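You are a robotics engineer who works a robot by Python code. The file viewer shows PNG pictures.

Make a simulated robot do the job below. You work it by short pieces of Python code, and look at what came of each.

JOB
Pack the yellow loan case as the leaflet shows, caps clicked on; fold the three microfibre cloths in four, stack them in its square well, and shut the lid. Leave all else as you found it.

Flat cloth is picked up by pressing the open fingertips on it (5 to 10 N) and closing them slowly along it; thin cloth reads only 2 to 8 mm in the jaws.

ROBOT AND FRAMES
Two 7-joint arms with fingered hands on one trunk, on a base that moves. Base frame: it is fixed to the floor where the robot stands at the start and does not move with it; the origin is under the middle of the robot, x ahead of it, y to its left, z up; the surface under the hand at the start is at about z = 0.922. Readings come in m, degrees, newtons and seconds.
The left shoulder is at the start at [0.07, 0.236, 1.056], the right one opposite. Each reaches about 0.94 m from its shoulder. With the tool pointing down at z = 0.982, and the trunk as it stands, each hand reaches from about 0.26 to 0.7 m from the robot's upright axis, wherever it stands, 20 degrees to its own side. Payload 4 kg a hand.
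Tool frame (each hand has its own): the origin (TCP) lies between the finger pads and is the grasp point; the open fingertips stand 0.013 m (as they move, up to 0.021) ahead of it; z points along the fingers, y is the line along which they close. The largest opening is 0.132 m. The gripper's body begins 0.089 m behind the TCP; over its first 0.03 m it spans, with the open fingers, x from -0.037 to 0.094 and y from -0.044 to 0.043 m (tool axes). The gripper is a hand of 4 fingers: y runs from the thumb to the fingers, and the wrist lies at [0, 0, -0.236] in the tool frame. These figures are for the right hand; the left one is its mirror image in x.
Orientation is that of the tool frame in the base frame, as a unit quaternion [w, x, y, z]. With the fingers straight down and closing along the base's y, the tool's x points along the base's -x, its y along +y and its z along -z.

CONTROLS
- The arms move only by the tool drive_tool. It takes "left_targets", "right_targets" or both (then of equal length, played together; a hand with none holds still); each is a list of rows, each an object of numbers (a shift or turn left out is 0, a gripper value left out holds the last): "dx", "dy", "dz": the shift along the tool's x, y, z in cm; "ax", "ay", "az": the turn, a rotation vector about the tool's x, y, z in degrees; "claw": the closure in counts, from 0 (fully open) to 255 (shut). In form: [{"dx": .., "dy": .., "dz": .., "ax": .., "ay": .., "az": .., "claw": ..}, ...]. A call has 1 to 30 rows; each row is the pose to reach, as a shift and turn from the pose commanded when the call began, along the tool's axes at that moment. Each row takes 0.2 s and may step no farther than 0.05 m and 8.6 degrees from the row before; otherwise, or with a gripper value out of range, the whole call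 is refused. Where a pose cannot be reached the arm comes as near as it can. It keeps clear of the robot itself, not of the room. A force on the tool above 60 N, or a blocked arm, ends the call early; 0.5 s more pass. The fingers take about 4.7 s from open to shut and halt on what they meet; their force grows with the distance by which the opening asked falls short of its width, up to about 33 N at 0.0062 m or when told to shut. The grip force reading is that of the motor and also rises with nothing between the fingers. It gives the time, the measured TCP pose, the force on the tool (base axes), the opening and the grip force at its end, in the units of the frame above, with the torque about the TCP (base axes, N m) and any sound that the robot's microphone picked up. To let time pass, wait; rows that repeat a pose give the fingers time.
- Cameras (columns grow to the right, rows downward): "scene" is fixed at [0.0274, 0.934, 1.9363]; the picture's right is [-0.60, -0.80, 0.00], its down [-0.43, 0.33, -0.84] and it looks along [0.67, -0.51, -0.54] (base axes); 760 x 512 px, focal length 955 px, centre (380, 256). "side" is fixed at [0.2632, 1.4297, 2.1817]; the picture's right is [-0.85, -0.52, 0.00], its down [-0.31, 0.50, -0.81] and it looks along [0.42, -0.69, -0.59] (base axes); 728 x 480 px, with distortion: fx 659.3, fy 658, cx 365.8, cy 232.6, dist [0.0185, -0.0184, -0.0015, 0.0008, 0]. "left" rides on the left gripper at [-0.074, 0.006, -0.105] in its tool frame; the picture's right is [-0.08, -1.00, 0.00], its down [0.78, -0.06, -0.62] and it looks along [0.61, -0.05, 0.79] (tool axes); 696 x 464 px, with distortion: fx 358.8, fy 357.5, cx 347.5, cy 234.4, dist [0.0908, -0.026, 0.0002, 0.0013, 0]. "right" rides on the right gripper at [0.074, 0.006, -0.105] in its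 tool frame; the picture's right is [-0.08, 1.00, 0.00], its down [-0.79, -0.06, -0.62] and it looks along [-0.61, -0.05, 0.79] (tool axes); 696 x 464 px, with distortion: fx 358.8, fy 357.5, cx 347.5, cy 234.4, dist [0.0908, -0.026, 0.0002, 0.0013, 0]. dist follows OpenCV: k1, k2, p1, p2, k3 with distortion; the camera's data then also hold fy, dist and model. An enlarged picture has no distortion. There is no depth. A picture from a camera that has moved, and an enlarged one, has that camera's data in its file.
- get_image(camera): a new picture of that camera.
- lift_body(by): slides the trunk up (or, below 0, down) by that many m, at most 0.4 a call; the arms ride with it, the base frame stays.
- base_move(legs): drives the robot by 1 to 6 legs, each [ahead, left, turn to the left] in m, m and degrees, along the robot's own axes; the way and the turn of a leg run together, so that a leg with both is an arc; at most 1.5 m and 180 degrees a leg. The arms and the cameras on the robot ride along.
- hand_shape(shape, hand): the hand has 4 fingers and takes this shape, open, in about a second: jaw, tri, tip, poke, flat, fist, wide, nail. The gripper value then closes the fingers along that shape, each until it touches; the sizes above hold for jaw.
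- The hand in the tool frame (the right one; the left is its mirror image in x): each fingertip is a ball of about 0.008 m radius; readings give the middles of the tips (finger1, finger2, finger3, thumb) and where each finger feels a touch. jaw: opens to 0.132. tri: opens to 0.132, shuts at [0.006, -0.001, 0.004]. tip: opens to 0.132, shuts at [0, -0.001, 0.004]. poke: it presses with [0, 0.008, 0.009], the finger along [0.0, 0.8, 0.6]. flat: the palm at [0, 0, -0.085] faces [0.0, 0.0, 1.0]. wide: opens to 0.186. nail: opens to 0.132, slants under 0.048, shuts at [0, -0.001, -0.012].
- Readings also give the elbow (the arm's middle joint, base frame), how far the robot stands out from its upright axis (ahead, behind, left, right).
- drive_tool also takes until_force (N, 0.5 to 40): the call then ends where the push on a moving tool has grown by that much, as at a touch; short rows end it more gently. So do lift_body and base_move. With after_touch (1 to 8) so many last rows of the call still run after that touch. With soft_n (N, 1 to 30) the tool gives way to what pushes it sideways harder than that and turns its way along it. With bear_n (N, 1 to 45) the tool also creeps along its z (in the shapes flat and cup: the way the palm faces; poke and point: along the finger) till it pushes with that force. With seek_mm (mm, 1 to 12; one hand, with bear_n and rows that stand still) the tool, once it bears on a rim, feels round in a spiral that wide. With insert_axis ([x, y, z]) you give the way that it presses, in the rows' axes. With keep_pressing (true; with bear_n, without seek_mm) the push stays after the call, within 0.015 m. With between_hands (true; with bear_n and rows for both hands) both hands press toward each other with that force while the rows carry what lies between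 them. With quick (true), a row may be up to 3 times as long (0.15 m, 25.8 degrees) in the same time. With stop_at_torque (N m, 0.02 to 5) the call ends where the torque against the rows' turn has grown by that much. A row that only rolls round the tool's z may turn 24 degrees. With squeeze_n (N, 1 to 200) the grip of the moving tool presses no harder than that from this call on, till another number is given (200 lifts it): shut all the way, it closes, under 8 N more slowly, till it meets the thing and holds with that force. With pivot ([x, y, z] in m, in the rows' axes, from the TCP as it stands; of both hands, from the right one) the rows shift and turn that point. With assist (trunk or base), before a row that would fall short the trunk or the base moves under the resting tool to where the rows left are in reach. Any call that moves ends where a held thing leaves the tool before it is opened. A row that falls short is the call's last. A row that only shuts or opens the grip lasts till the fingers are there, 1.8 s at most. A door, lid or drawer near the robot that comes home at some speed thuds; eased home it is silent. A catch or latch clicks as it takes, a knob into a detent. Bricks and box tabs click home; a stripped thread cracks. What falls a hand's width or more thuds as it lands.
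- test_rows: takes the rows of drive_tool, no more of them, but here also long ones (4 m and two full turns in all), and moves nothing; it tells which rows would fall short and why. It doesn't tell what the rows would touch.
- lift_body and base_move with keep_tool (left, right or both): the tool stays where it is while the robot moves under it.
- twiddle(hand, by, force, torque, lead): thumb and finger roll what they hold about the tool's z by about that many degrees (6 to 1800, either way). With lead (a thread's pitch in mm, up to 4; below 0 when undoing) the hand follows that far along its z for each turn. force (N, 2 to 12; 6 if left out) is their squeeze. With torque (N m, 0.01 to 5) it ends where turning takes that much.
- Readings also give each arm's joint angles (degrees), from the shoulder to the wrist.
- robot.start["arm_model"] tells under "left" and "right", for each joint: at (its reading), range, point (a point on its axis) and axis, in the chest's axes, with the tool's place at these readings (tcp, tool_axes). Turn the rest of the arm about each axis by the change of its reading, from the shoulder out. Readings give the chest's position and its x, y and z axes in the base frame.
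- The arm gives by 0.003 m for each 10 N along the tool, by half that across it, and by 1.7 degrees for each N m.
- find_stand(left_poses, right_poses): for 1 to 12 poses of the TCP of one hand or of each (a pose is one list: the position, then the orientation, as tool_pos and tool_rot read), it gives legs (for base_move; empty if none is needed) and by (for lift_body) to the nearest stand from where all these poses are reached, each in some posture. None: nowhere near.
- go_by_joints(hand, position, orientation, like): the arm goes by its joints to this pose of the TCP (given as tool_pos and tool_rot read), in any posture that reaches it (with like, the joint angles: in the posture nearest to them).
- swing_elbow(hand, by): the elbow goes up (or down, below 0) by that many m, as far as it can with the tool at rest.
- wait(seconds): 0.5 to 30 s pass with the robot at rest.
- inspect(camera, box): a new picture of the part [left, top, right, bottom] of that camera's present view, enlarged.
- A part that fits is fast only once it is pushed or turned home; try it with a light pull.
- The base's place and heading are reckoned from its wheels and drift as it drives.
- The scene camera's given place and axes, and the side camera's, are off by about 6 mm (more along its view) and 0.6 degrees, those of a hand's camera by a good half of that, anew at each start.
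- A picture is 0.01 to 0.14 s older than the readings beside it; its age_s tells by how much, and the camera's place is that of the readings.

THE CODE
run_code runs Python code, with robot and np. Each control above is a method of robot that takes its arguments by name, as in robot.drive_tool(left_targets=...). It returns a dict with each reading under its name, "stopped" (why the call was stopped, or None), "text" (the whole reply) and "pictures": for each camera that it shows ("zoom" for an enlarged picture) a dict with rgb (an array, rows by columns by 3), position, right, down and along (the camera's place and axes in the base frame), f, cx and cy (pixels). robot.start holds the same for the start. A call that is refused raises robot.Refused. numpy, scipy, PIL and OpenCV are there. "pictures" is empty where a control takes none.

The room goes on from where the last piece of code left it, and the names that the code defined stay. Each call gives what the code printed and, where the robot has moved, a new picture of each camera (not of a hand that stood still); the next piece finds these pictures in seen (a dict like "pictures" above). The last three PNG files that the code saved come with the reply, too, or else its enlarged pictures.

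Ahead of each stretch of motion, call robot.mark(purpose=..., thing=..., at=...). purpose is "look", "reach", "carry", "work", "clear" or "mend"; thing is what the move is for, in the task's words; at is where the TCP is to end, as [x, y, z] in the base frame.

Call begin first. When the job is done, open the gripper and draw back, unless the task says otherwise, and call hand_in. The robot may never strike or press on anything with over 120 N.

Request:
begin()

```text
The code runs in /workdir/runs/start0.
clock: 0.0
left_tool_pos: [0.4286, 0.3644, 0.988]
left_tool_rot: [0.001, 0.001, 1.0, -0.003]
left_wrist_force: [0.0, 0.0, 0.0]
left_ft_torque: [0.0, 0.0, 0.0]
left_width: 0.1318
left_gripper_force: 0.0
left_shape: jaw
left_fingertips: [[-0.0232, 0.0734, 0.005], [-0.0001, 0.0739, 0.0049], [0.0225, 0.0737, 0.0052], [0.0002, -0.0754, 0.0036]]
left_joint angles: [-7.9, 139.4, 20.5, 114.5, -70.6, 46.4, -134.1]
left_elbow: [0.1361, 0.453, 1.3202]
right_tool_pos: [0.3348, -0.0036, 1.2893]
right_tool_rot: [-0.001, -0.004, 1.0, 0.0]
right_wrist_force: [0.0, 0.0, 0.0]
right_ft_torque: [0.0, 0.0, 0.0]
right_width: 0.1319
right_gripper_force: 0.1
right_shape: jaw
right_fingertips: [[0.0231, 0.0734, 0.0046], [0.0, 0.0742, 0.0045], [-0.0226, 0.0746, 0.0048], [-0.0002, -0.0757, 0.0046]]
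right_joint angles: [164.7, 10.4, -121.5, 73.3, 48.1, 115.0, -168.1]
right_elbow: [0.1769, -0.272, 1.3861]
trunk travel left (down, up): [-0.535, 0.405]
robot x, y, heading: [-0.0014, 0.0009, -0.0]
stands out: [0.52, 0.29, 0.54, 0.36]
chest position: [0.0024, 0.0012, 1.0552]
chest axes: [[1.0, 0.0, -0.0023], [0.0, 1.0, -0.0012], [0.0023, 0.0012, 1.0]]
at 0 s; pictures: scene, right, left, side
```

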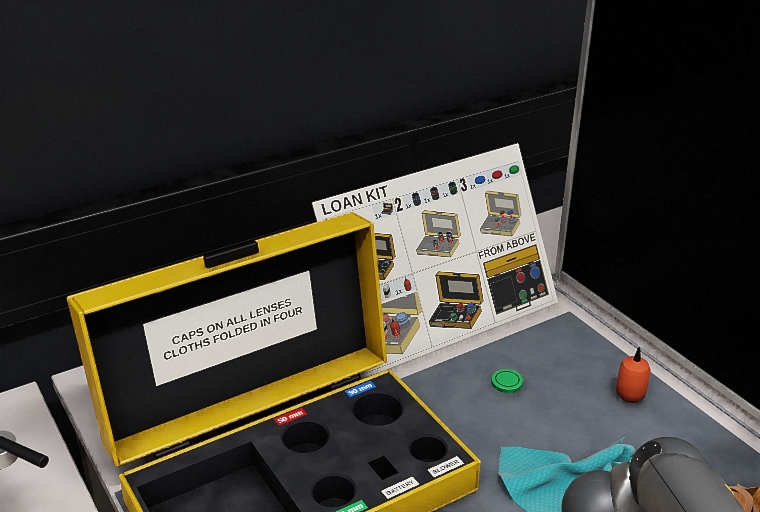

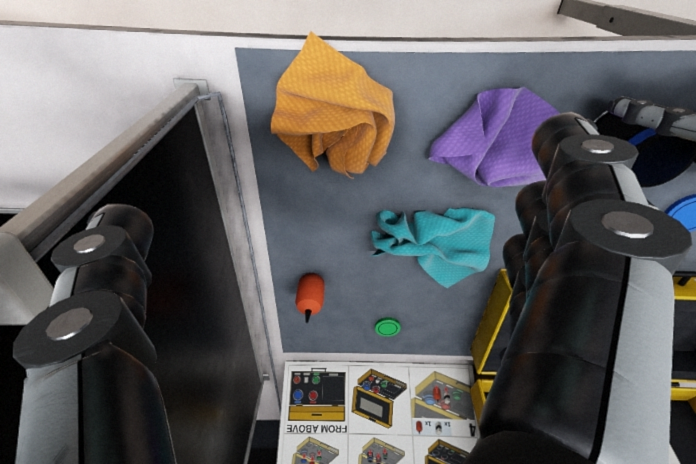

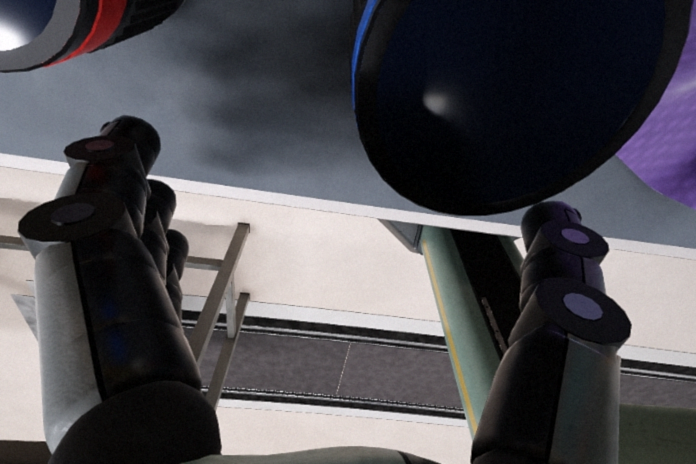

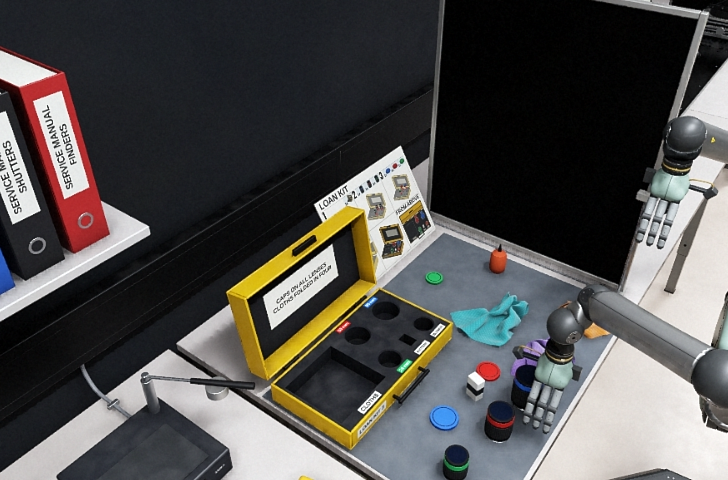

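```python
import numpy as np
from PIL import Image
print(robot.start.keys())
for k,v in robot.start['pictures'].items():
    print(k,{a:(b if a!='rgb' else b.shape) for a,b in v.items()})
print(robot.start['arm_model'])
r=robot.inspect(camera='scene',box=[310,135,570,375])
Image.fromarray(r['pictures']['zoom']['rgb']).save('z1.png')
print({a:(b if a!='rgb' else b.shape) for a,b in r['pictures']['zoom'].items()})
r=robot.inspect(camera='right',box=[270,350,490,464])
Image.fromarray(r['pictures']['zoom']['rgb']).rotate(180).save('z2.png')
r=robot.inspect(camera='side',box=[400,270,640,480])
Image.fromarray(r['pictures']['zoom']['rgb']).save('z3.png')
```

```text
dict_keys(['stopped', 'text', 'clock', 'left_tool_pos', 'left_tool_rot', 'left_wrist_force', 'left_ft_torque', 'left_width', 'left_gripper_force', 'left_shape', 'left_fingertips', 'left_joint angles', 'left_elbow', 'right_tool_pos', 'right_tool_rot', 'right_wrist_force', 'right_ft_torque', 'right_width', 'right_gripper_force', 'right_shape', 'right_fingertips', 'right_joint angles', 'right_elbow', 'trunk travel left (down, up)', 'robot x, y, heading', 'stands out', 'chest position', 'chest axes', 'pictures', 'arm_model'])
scene {'position': array([0.0274, 0.934 , 1.9363]), 'right': array([-0.6021, -0.7985,  0.    ]), 'down': array([-0.4332,  0.3266, -0.84  ]), 'along': array([ 0.6707, -0.5057, -0.5425]), 'f': 955.4, 'cx': 380.0, 'cy': 256.0, 'age_s': 0.071, 'rgb': (512, 760, 3)}
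right {'position': array([2.6120e-01, 1.2000e-03, 1.3934e+00]), 'right': array([6.900e-02, 9.976e-01, 6.000e-04]), 'down': array([ 0.787 , -0.0549,  0.6145]), 'along': array([ 0.6131, -0.0419, -0.7889]), 'f': 358.8, 'cx': 347.5, 'cy': 234.4, 'fy': 357.5, 'dist': array([ 0.0908, -0.026 ,  0.0002,  0.0013,  0.    ]), 'model': 'radial', 'age_s': 0.101, 'rgb': (464, 696, 3)}
left {'position': array([0.5022, 0.3697, 1.0926]), 'right': array([ 0.0757, -0.9971,  0.0049]), 'down': array([-0.7861, -0.0567,  0.6156]), 'along': array([-0.6135, -0.0505, -0.7881]), 'f': 358.8, 'cx': 347.5, 'cy': 234.4, 'fy': 357.5, 'dist': array([ 0.0908, -0.026 ,  0.0002,  0.0013,  0.    ]), 'model': 'radial', 'age_s': 0.098, 'rgb': (464, 696, 3)}
side {'position': array([0.2632, 1.4297, 2.1817]), 'right': array([-0.8531, -0.5217,  0.    ]), 'down': array([-0.3064,  0.501 , -0.8094]), 'along': array([ 0.4223, -0.6905, -0.5873]), 'f': 659.3, 'cx': 365.8, 'cy': 232.6, 'fy': 658.0, 'dist': array([ 0.0185, -0.0184, -0.0015,  0.0008,  0.    ]), 'model': 'radial', 'age_s': 0.085, 'rgb': (480, 728, 3)}
{'left': {'at': [-7.9, 139.38, 20.51, 114.53, -70.58, 46.41, -134.07], 'range': [[-66.0, 170.0], [-23.0, 147.0], [-147.0, 147.0], [2.0, 144.0], [-84.0, 84.0], [-115.0, 115.0], [-172.0, 172.0]], 'point': [[0.0676, 0.161, 0.0006], [0.0676, 0.2343, 0.0007], [0.0783, 0.302, 0.0792], [0.1333, 0.4517, 0.2653], [0.3812, 0.3234, 0.2258], [0.4225, 0.3627, 0.1718], [0.4228, 0.3626, 0.1169]], 'axis': [[0.0, -1.0, -0.0012], [0.9908, 0.0002, -0.1352], [-0.1026, -0.6502, -0.7528], [0.2647, 0.7117, -0.6507], [-0.4914, -0.481, -0.726], [-0.6945, 0.7194, -0.0066], [-0.0064, 0.003, 1.0]], 'slides': [False, False, False, False, False, False, False], 'tcp': [0.424, 0.362, -0.0645], 'tool_axes': [[-1.0, 0.0013, -0.0064], [0.0013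, 1.0, -0.003], [0.0064, -0.003, -1.0]]}, 'right': {'at': [164.72, 10.43, -121.53, 73.3, 48.11, 115.04, -168.06], 'range': [[-66.0, 170.0], [-23.0, 147.0], [-147.0, 147.0], [2.0, 144.0], [-84.0, 84.0], [-115.0, 115.0], [-172.0, 172.0]], 'point': [[0.0676, -0.1635, 0.0002], [0.0676, -0.2368, 0.0002], [0.0944, -0.2557, 0.0991], [0.1739, -0.2737, 0.3303], [0.3437, -0.0765, 0.4387], [0.3283, -0.0071, 0.472], [0.3284, -0.007, 0.417]], 'axis': [[0.0, -1.0, -0.0012], [0.9653, 0.0003, -0.2613], [0.2569, -0.1821, 0.9491], [-0.798, 0.5139, 0.3147], [0.0894, -0.4154, 0.9052], [-0.9765, -0.2156, -0.0025], [0.002, 0.0023, -1.0]], 'slides': [False, False, False, False, False, False, False], 'tcp': [0.3288, -0.0066, 0.2357], 'tool_axes': [[-1.0, -0.0089, -0.002], [-0.0089, 1.0, 0.0023], [0.002, 0.0023, -1.0]]}}
{'position': array([0.0274, 0.934 , 1.9363]), 'right': array([-0.6021, -0.7985,  0.    ]), 'down': array([-0.4332,  0.3266, -0.84  ]), 'along': array([ 0.6707, -0.5057, -0.5425]), 'f': 2038.2, 'cx': 252.0, 'cy': 258.1, 'age_s': 0.071, 'rgb': (512, 760, 3)}
at 0 s; pictures: z1.png, z2.png, z3.png
```

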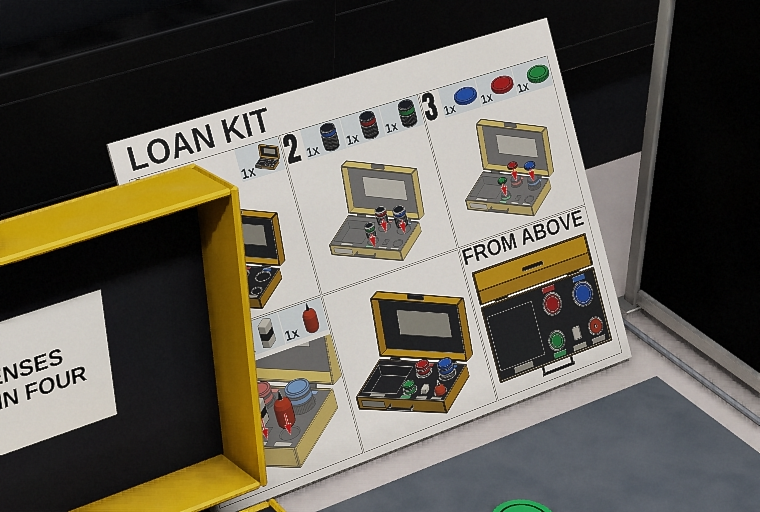

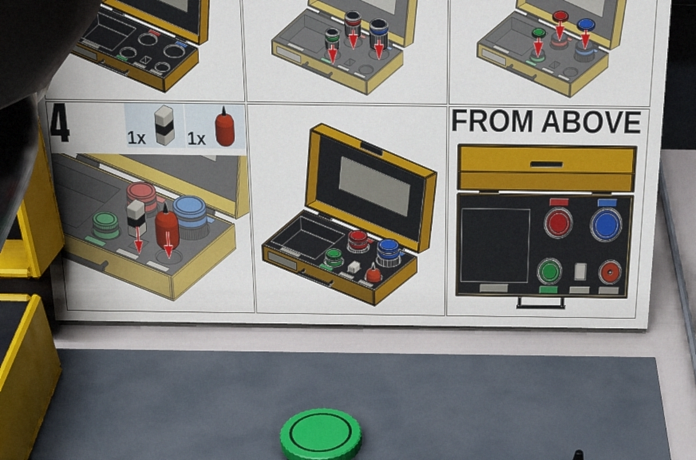

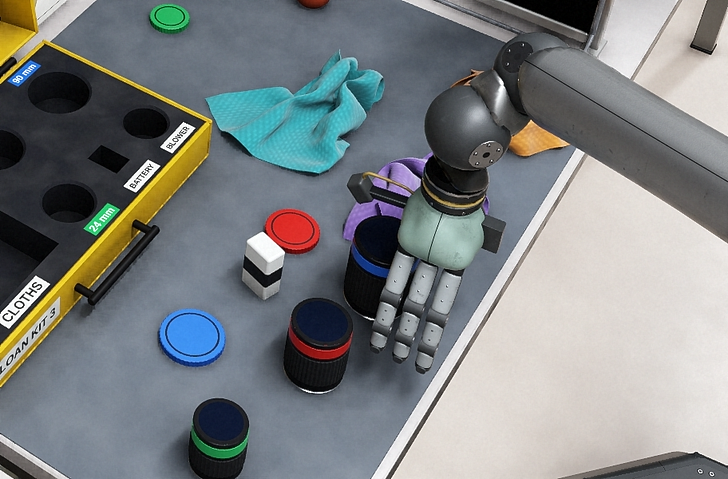

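```python
def zoom(cam,box,name,rot=0):
    r=robot.inspect(camera=cam,box=[int(b) for b in box])
    p=r['pictures']['zoom']
    im=Image.fromarray(p['rgb'])
    if rot: im=im.rotate(rot,expand=True)
    im.save(name)
    return p
Z={}
Z['a']=zoom('scene',[395,160,535,255],'z1.png')
Z['b']=zoom('scene',[100,350,500,512],'z2.png')
Z['c']=zoom('side',[220,250,470,460],'z3.png')
```

```text
at 0 s; pictures: z1.png, z2.png, z3.png
```

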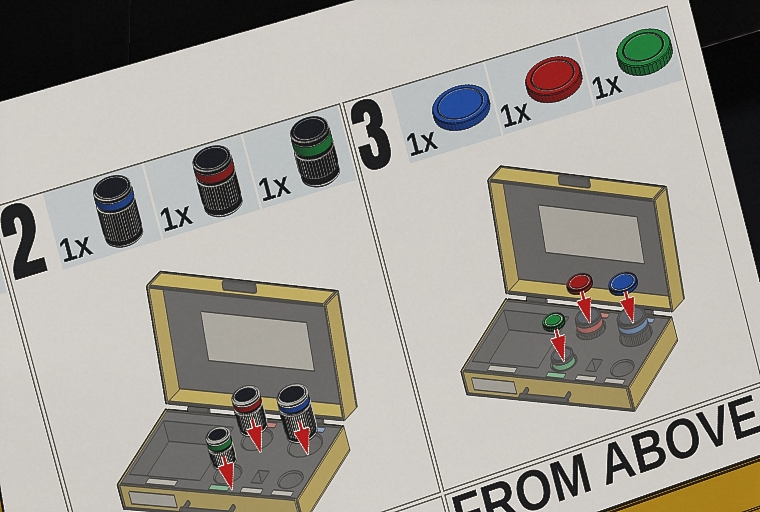

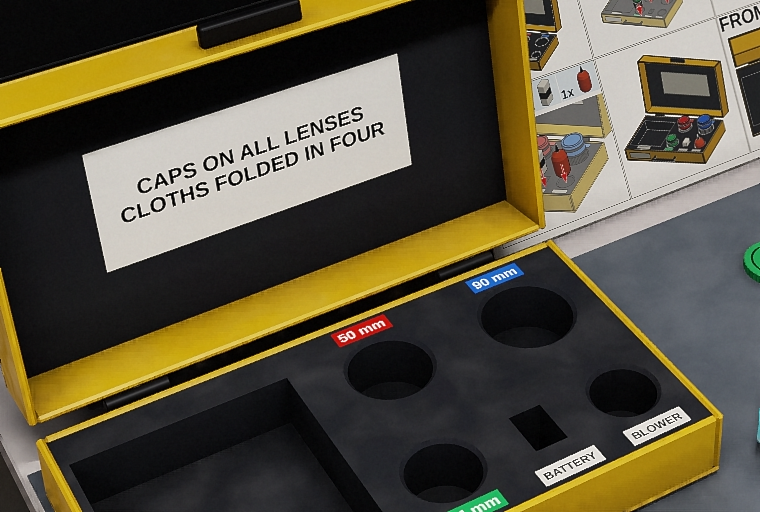

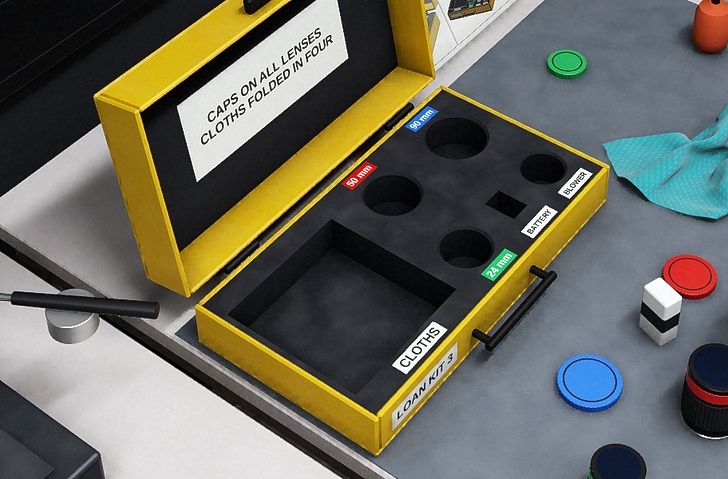

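```python
import cv2, pickle
from scipy.spatial.transform import Rotation as Rot
from scipy.optimize import least_squares
np.set_printoptions(precision=4,suppress=True,linewidth=150)
def camR(p):
    R=np.stack([p['right'],p['down'],p['along']],1).astype(float)
    U,S,Vt=np.linalg.svd(R); return U@Vt
def Kd(p):
    K=np.array([[p['f'],0,p['cx']],[0,p.get('fy',p['f']),p['cy']],[0,0,1.]])
    d=np.array(p['dist'],float) if 'dist' in p and p['dist'] is not None else np.zeros(5)
    return K,d
def ray(p,uv):
    K,d=Kd(p)
    uv=np.array(uv,float).reshape(-1,1,2)
    n=cv2.undistortPointsIter(uv,K,d,None,None,(cv2.TERM_CRITERIA_COUNT|cv2.TERM_CRITERIA_EPS,50,1e-9)).reshape(-1,2)
    v=np.c_[n,np.ones(len(n))]@camR(p).T
    return v/np.linalg.norm(v,axis=1,keepdims=True)
def onz(p,uv,z):
    v=ray(p,uv); o=np.array(p['position'],float)
    t=(z-o[2])/v[:,2]
    out=o+v*t[:,None]
    return out[0] if np.ndim(uv)==1 else out
def proj(p,X):
    X0=np.array(X,float); X=X0.reshape(-1,3)
    c=(X-np.array(p['position']))@camR(p)
    K,d=Kd(p)
    uv,_=cv2.projectPoints(c.reshape(-1,1,3),np.zeros(3),np.zeros(3),K,d)
    uv=uv.reshape(-1,2)
    return uv[0] if X0.ndim==1 else uv
def tri(*obs):
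    A=np.zeros((3,3));b=np.zeros(3)
    for p,uv in obs:
        v=ray(p,uv)[0];M=np.eye(3)-np.outer(v,v);A+=M;b+=M@np.array(p['position'])
    X=np.linalg.solve(A,b)
    res=[np.linalg.norm(np.cross(X-np.array(p['position']),ray(p,uv)[0])) for p,uv in obs]
    return X,np.array(res)
def ortho(p,z,xr,yr,s=1500,name=None,grid=0.05):
    # top view: image up = +x, image left = +y
    H=int((xr[1]-xr[0])*s);W=int((yr[1]-yr[0])*s)
    vv,uu=np.mgrid[0:H,0:W]
    X=np.stack([xr[1]-vv/s,yr[1]-uu/s,np.full(vv.shape,z)],-1).reshape(-1,3)
    c=(X-np.array(p['position']))@camR(p)
    K,d=Kd(p)
    n=c[:,:2]/np.maximum(c[:,2:3],1e-4); r2=(n**2).sum(1)
    k=1+d[0]*r2+d[1]*r2**2+d[4]*r2**3
    xd=n[:,0]*k+2*d[2]*n[:,0]*n[:,1]+d[3]*(r2+2*n[:,0]**2)
    yd=n[:,1]*k+d[2]*(r2+2*n[:,1]**2)+2*d[3]*n[:,0]*n[:,1]
    u=K[0,0]*xd+K[0,2];v=K[1,1]*yd+K[1,2]
    bad=(c[:,2]<1e-3)|(r2>2.2);u[bad]=-10
    im=cv2.remap(np.ascontiguousarray(p['rgb']),u.reshape(H,W).astype(np.float32),v.reshape(H,W).astype(np.float32),cv2.INTER_CUBIC)
    if name:
        o=im.copy()
        if grid:
            for x in np.arange(np.ceil(xr[0]/grid)*grid,xr[1],grid):
                r=int(round((xr[1]-x)*s)); ov=o.copy(); cv2.line(ov,(0,r),(W,r),(255,255,255),1); o=cv2.addWeighted(o,.7,ov,.3,0); cv2.putText(o,'%.2f'%x,(2,r-2),0,0.4,(255,255,0),1)
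            for y in np.arange(np.ceil(yr[0]/grid)*grid,yr[1],grid):
                c_=int(round((yr[1]-y)*s)); ov=o.copy(); cv2.line(ov,(c_,0),(c_,H),(255,255,255),1); o=cv2.addWeighted(o,.7,ov,.3,0); cv2.putText(o,'%.2f'%y,(c_+2,12),0,0.4,(255,255,0),1)
        Image.fromarray(o).save(name)
    return im
P0=robot.start['pictures']
ortho(P0['right'],0.922,(0.3,1.1),(-0.3,0.7),1000,'o1.png')
ortho(P0['side'],0.922,(0.3,1.1),(-0.3,0.9),1000,'o2.png')
ortho(P0['scene'],0.922,(0.3,1.1),(-0.3,0.9),1000,'o3.png')
```

```text
at 0 s; pictures: o1.png, o2.png, o3.png
```

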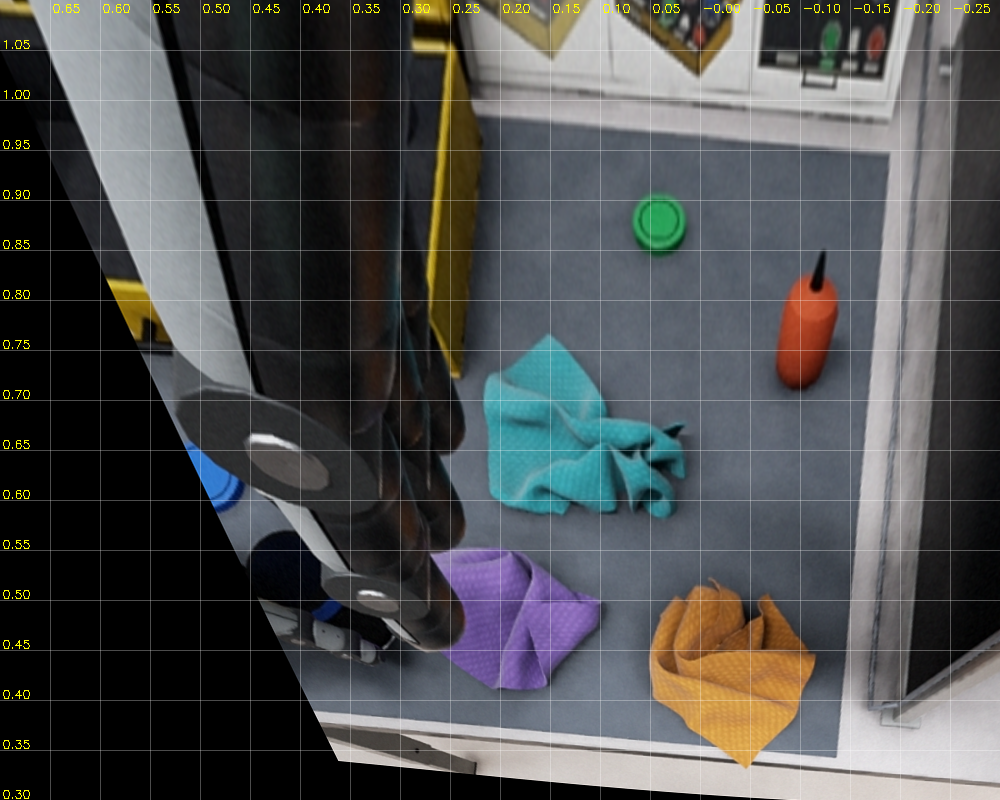

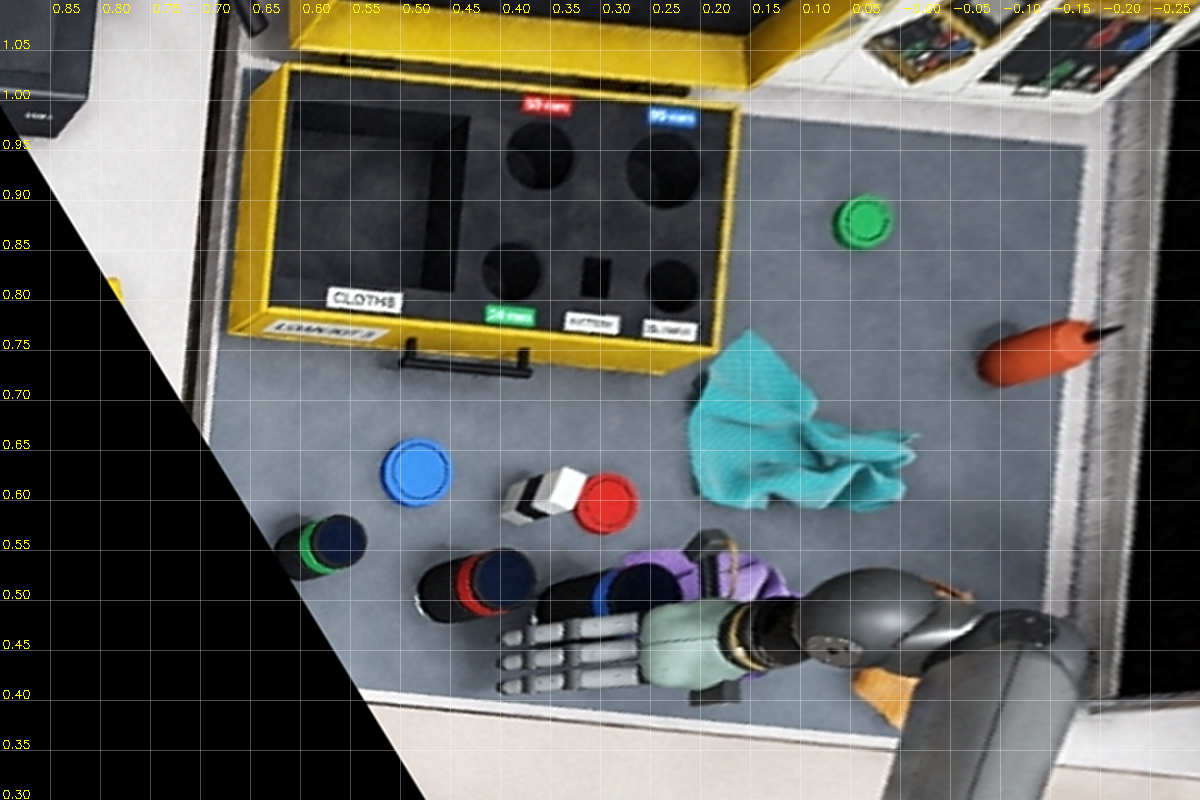

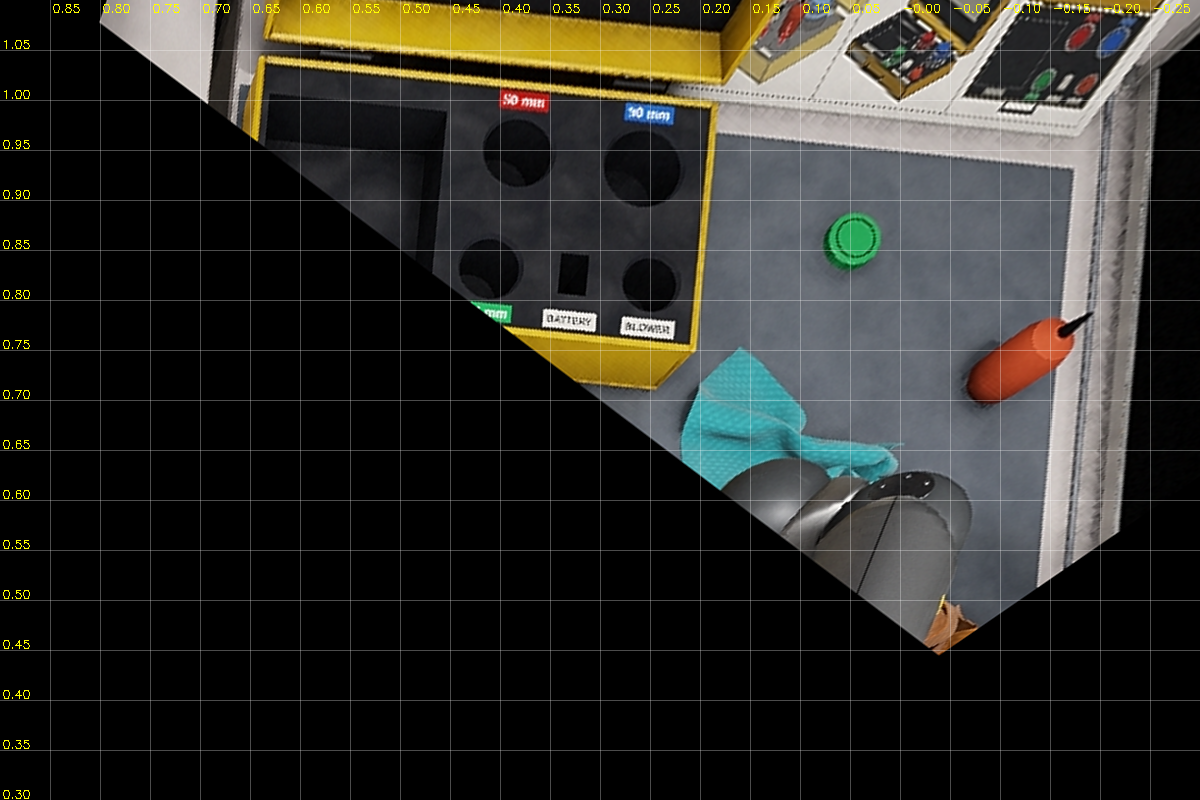

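```python
Z['or']=zoom('right',[250,25,420,190],'z1.png',180)
Z['pu']=zoom('right',[410,70,590,200],'z2.png',180)
Z['te']=zoom('right',[350,190,515,300],'z3.png',180)
```

```text
at 0 s; pictures: z1.png, z2.png, z3.png
```

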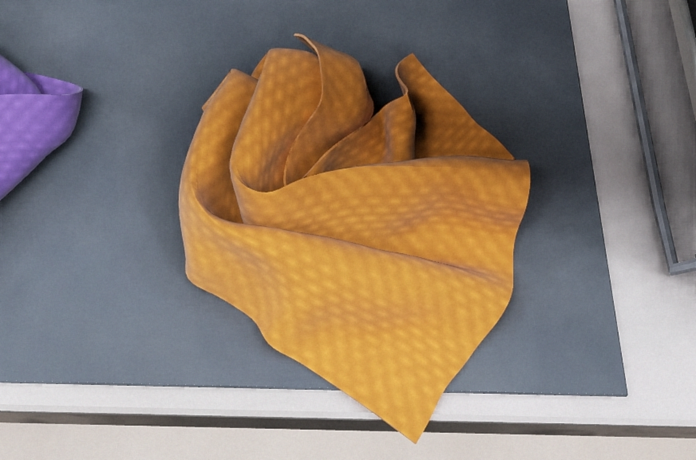

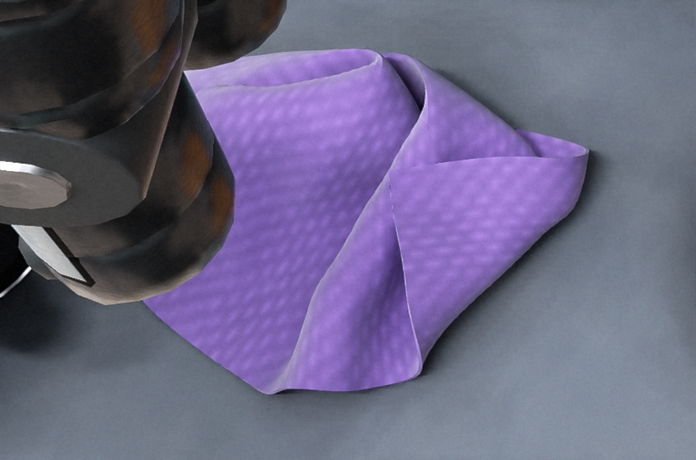

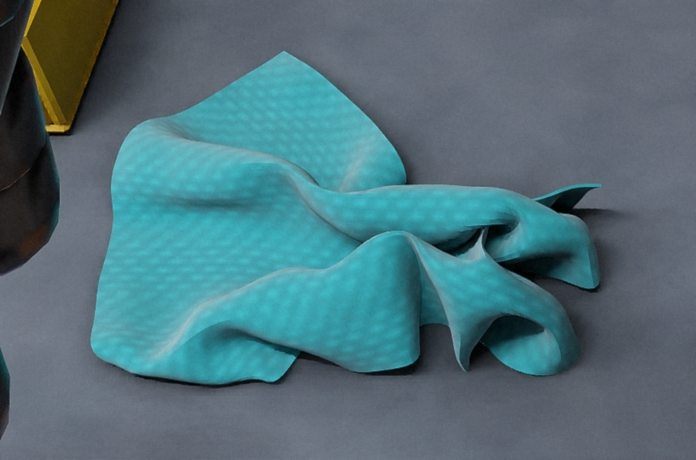

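```python
Z['l1']=zoom('left',[170,170,696,464],'z1.png',180)
Z['s1']=zoom('side',[520,180,728,480],'z2.png')
print(onz(P0['side'],[[640,470],[665,468],[728,474]],0.25))
print(onz(P0['side'],[[680,290],[690,245]],0.0))
dn=[0,0,1,0]
for pos in [[0.9,0.33,1.03],[0.9,0.45,1.03],[0.78,0.47,1.03],[0.87,0.04,0.94],[0.85,0.57,1.0]]:
    for h in ['left','right']:
        try:
            r=robot.find_stand(**{h+'_poses':[pos+dn]})
            print(h,pos,r['text'] if r else r)
        except Exception as e: print(h,pos,e)
```

```text
[[ 0.1722 -0.167   0.25  ]
 [ 0.1032 -0.2182  0.25  ]
 [-0.0783 -0.3028  0.25  ]]
[[ 0.2323 -1.5362  0.    ]
 [ 0.2588 -1.9593  0.    ]]
left [0.9, 0.33, 1.03] legs: [[0.3, 0.0, 0.0]]
by: 0.1
right [0.9, 0.33, 1.03] legs: [[0.375, 0.225, 0.0]]
by: 0.2
left [0.9, 0.45, 1.03] legs: [[0.3, 0.075, 0.0]]
by: 0.1
right [0.9, 0.45, 1.03] legs: [[0.3, 0.375, 0.0], [0.0, 0.0, 15.0]]
by: 0.2
left [0.78, 0.47, 1.03] legs: [[0.225, 0.0, 0.0]]
by: 0.1
right [0.78, 0.47, 1.03] legs: [[0.375, 0.3, 0.0]]
by: 0.2
left [0.87, 0.04, 0.94] legs: [[0.3, 0.0, 0.0]]
by: 0.1
right [0.87, 0.04, 0.94] legs: [[0.3, 0.075, 0.0]]
by: 0.1
left [0.85, 0.57, 1.0] legs: [[0.3, 0.075, 0.0]]
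by: 0.1
right [0.85, 0.57, 1.0] legs: [[0.225, 0.225, 0.0], [0.0, 0.0, 60.0]]
by: 0.1
at 0 s; pictures: scene, side, z1.png, z2.png
```

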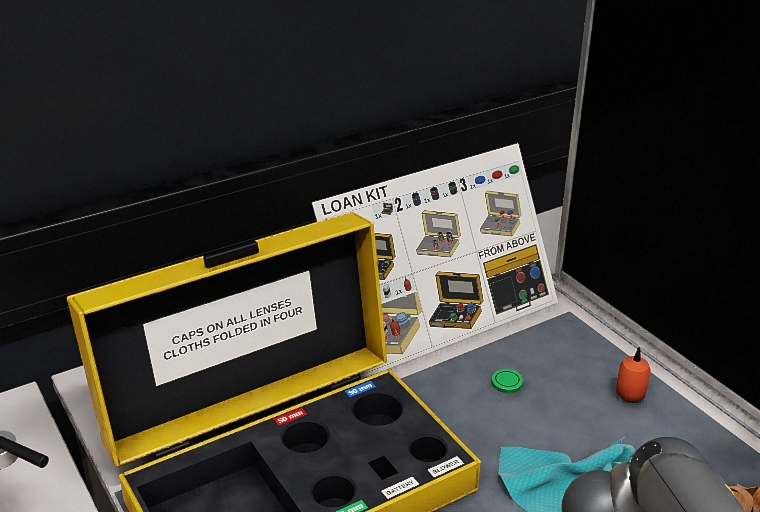

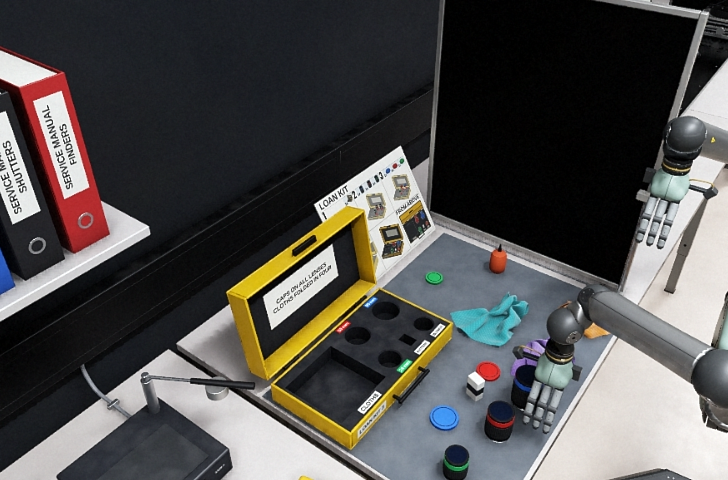

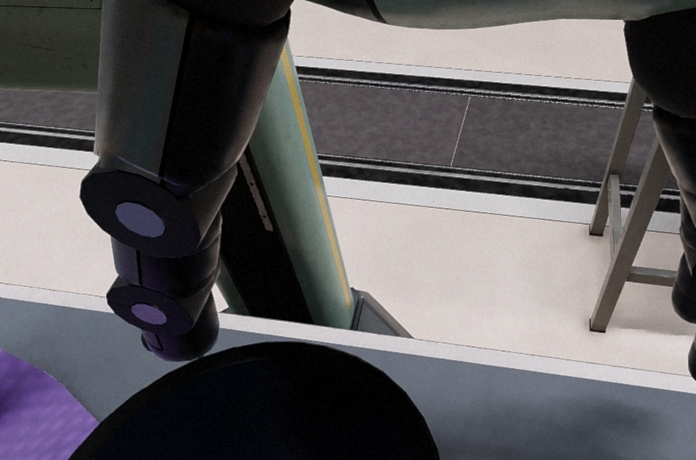

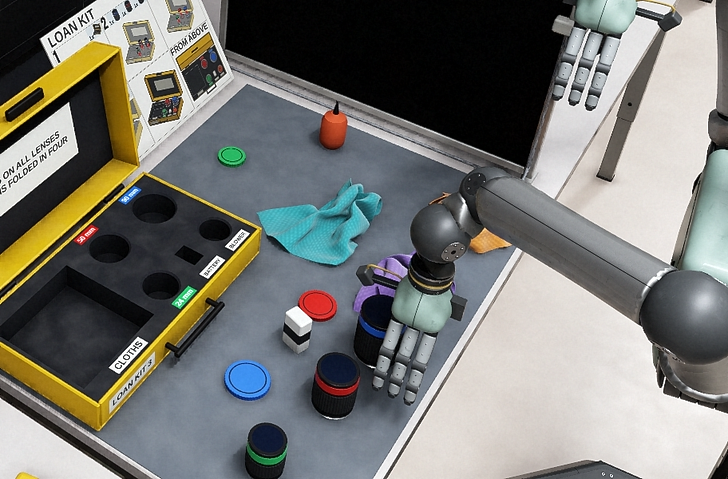

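```python
import time
print(onz(P0['left'],[[423,228],[420,253],[380,220]],0.3))
print(onz(P0['left'],[[423,228],[420,253],[380,220]],0.2))
for uv in [(425,230),(452,230),(520,240),(480,380)]:
    v=ray(P0['left'],uv)[0]; print(uv,v, [P0['left']['position']+v*((x-P0['left']['position'][0])/v[0]) for x in (-0.05,-0.1,-0.2)])
Z['sA']=zoom('scene',[440,280,680,442],'z1.png')
Z['sB']=zoom('side',[400,215,560,320],'z2.png')
Z['sC']=zoom('right',[265,255,495,408],'z3.png')
```

```text
[[-0.0775  0.1132  0.3   ]
 [-0.1684  0.1032  0.3   ]
 [-0.0588  0.2347  0.3   ]]
[[-0.1506  0.0808  0.2   ]
 [-0.253   0.0696  0.2   ]
 [-0.1296  0.2176  0.2   ]]
(425, 230) [-0.5744 -0.2582 -0.7768] [array([-0.05  ,  0.1215,  0.3459]), array([-0.1   ,  0.099 ,  0.2783]), array([-0.2   ,  0.0541,  0.143 ])]
(452, 230) [-0.5591 -0.3245 -0.763 ] [array([-0.05  ,  0.0493,  0.3391]), array([-0.1   ,  0.0203,  0.2709]), array([-0.2   , -0.0378,  0.1344])]
(520, 240) [-0.5336 -0.4713 -0.7023] [array([-0.05  , -0.118 ,  0.3658]), array([-0.1   , -0.1622,  0.3   ]), array([-0.2   , -0.2505,  0.1684])]
(480, 380) [-0.7919 -0.3806 -0.4775] [array([-0.05  ,  0.1043,  0.7596]), array([-0.1   ,  0.0803,  0.7295]), array([-0.2   ,  0.0322,  0.6692])]
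at 0 s; pictures: z1.png, z2.png, z3.png
```

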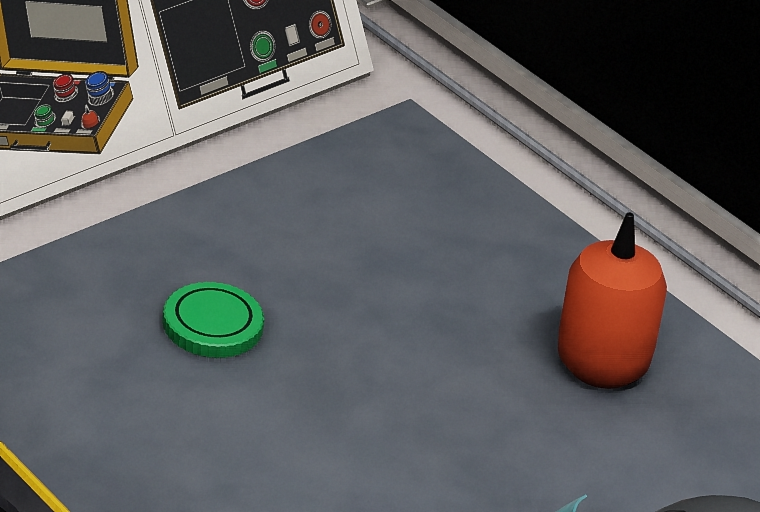

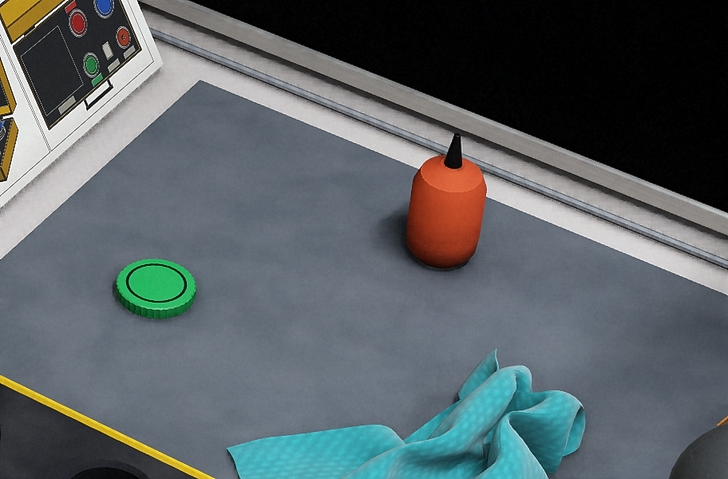

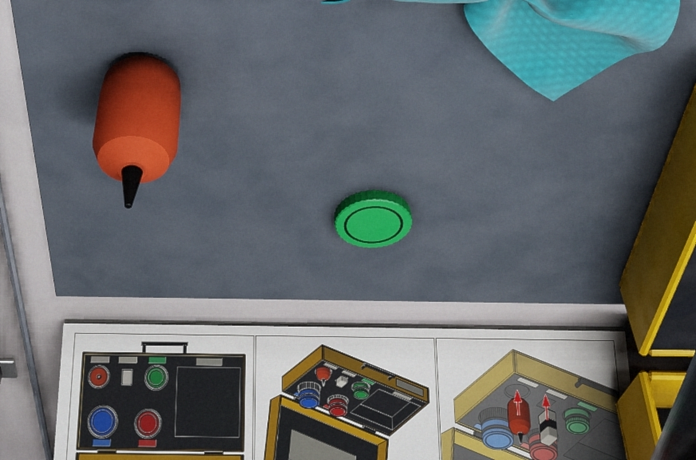

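```python
Z['sD']=zoom('scene',[270,340,525,512],'z1.png')
Z['sE']=zoom('side',[310,270,490,389],'z2.png')
Z['sF']=zoom('right',[420,240,580,420],'z3.png')
```

```text
at 0 s; pictures: z1.png, z2.png, z3.png
```

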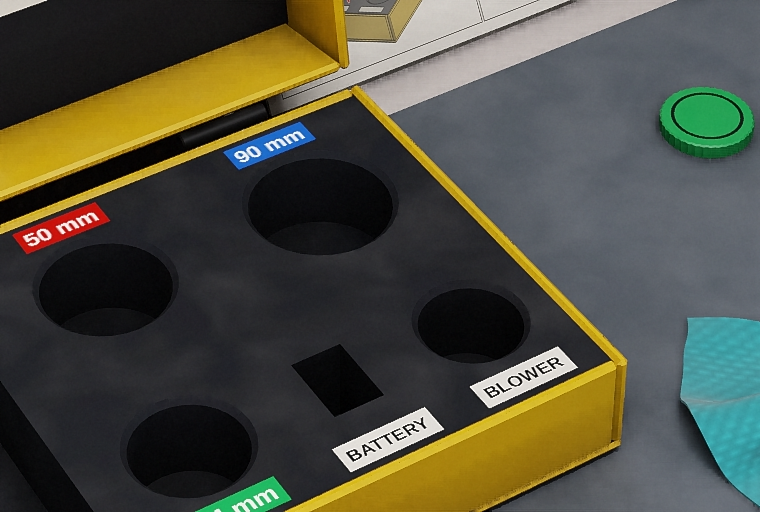

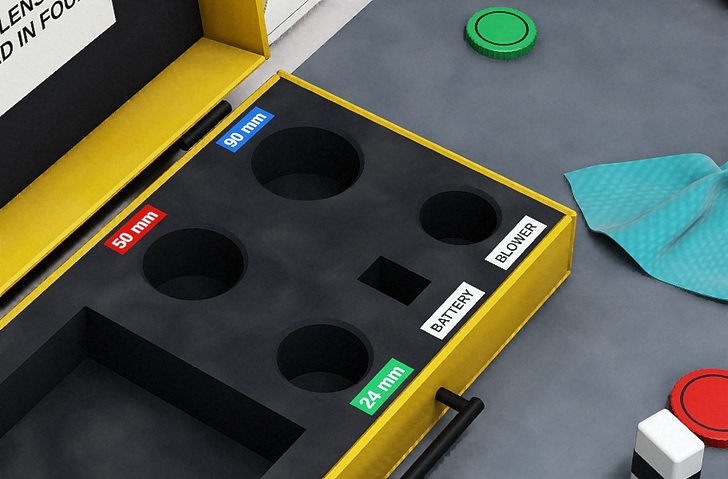

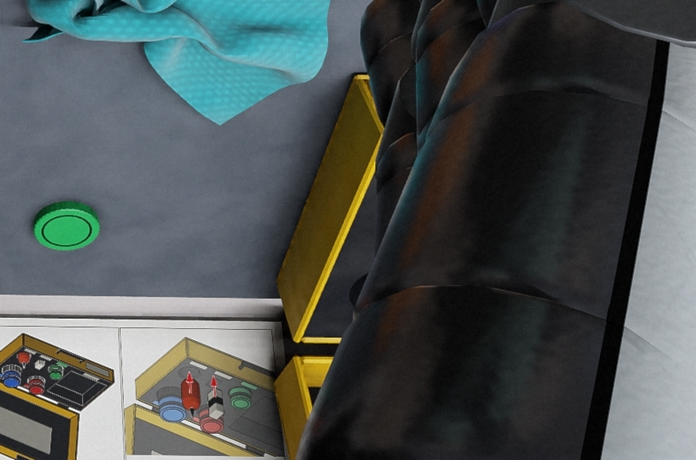

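```python
Z['sG']=zoom('scene',[40,190,420,512],'z1.png')
Z['sH']=zoom('side',[215,190,425,460],'z2.png')
Z['sI']=zoom('side',[415,350,575,480],'z3.png')
```

```text
at 0 s; pictures: z1.png, z2.png, z3.png
```

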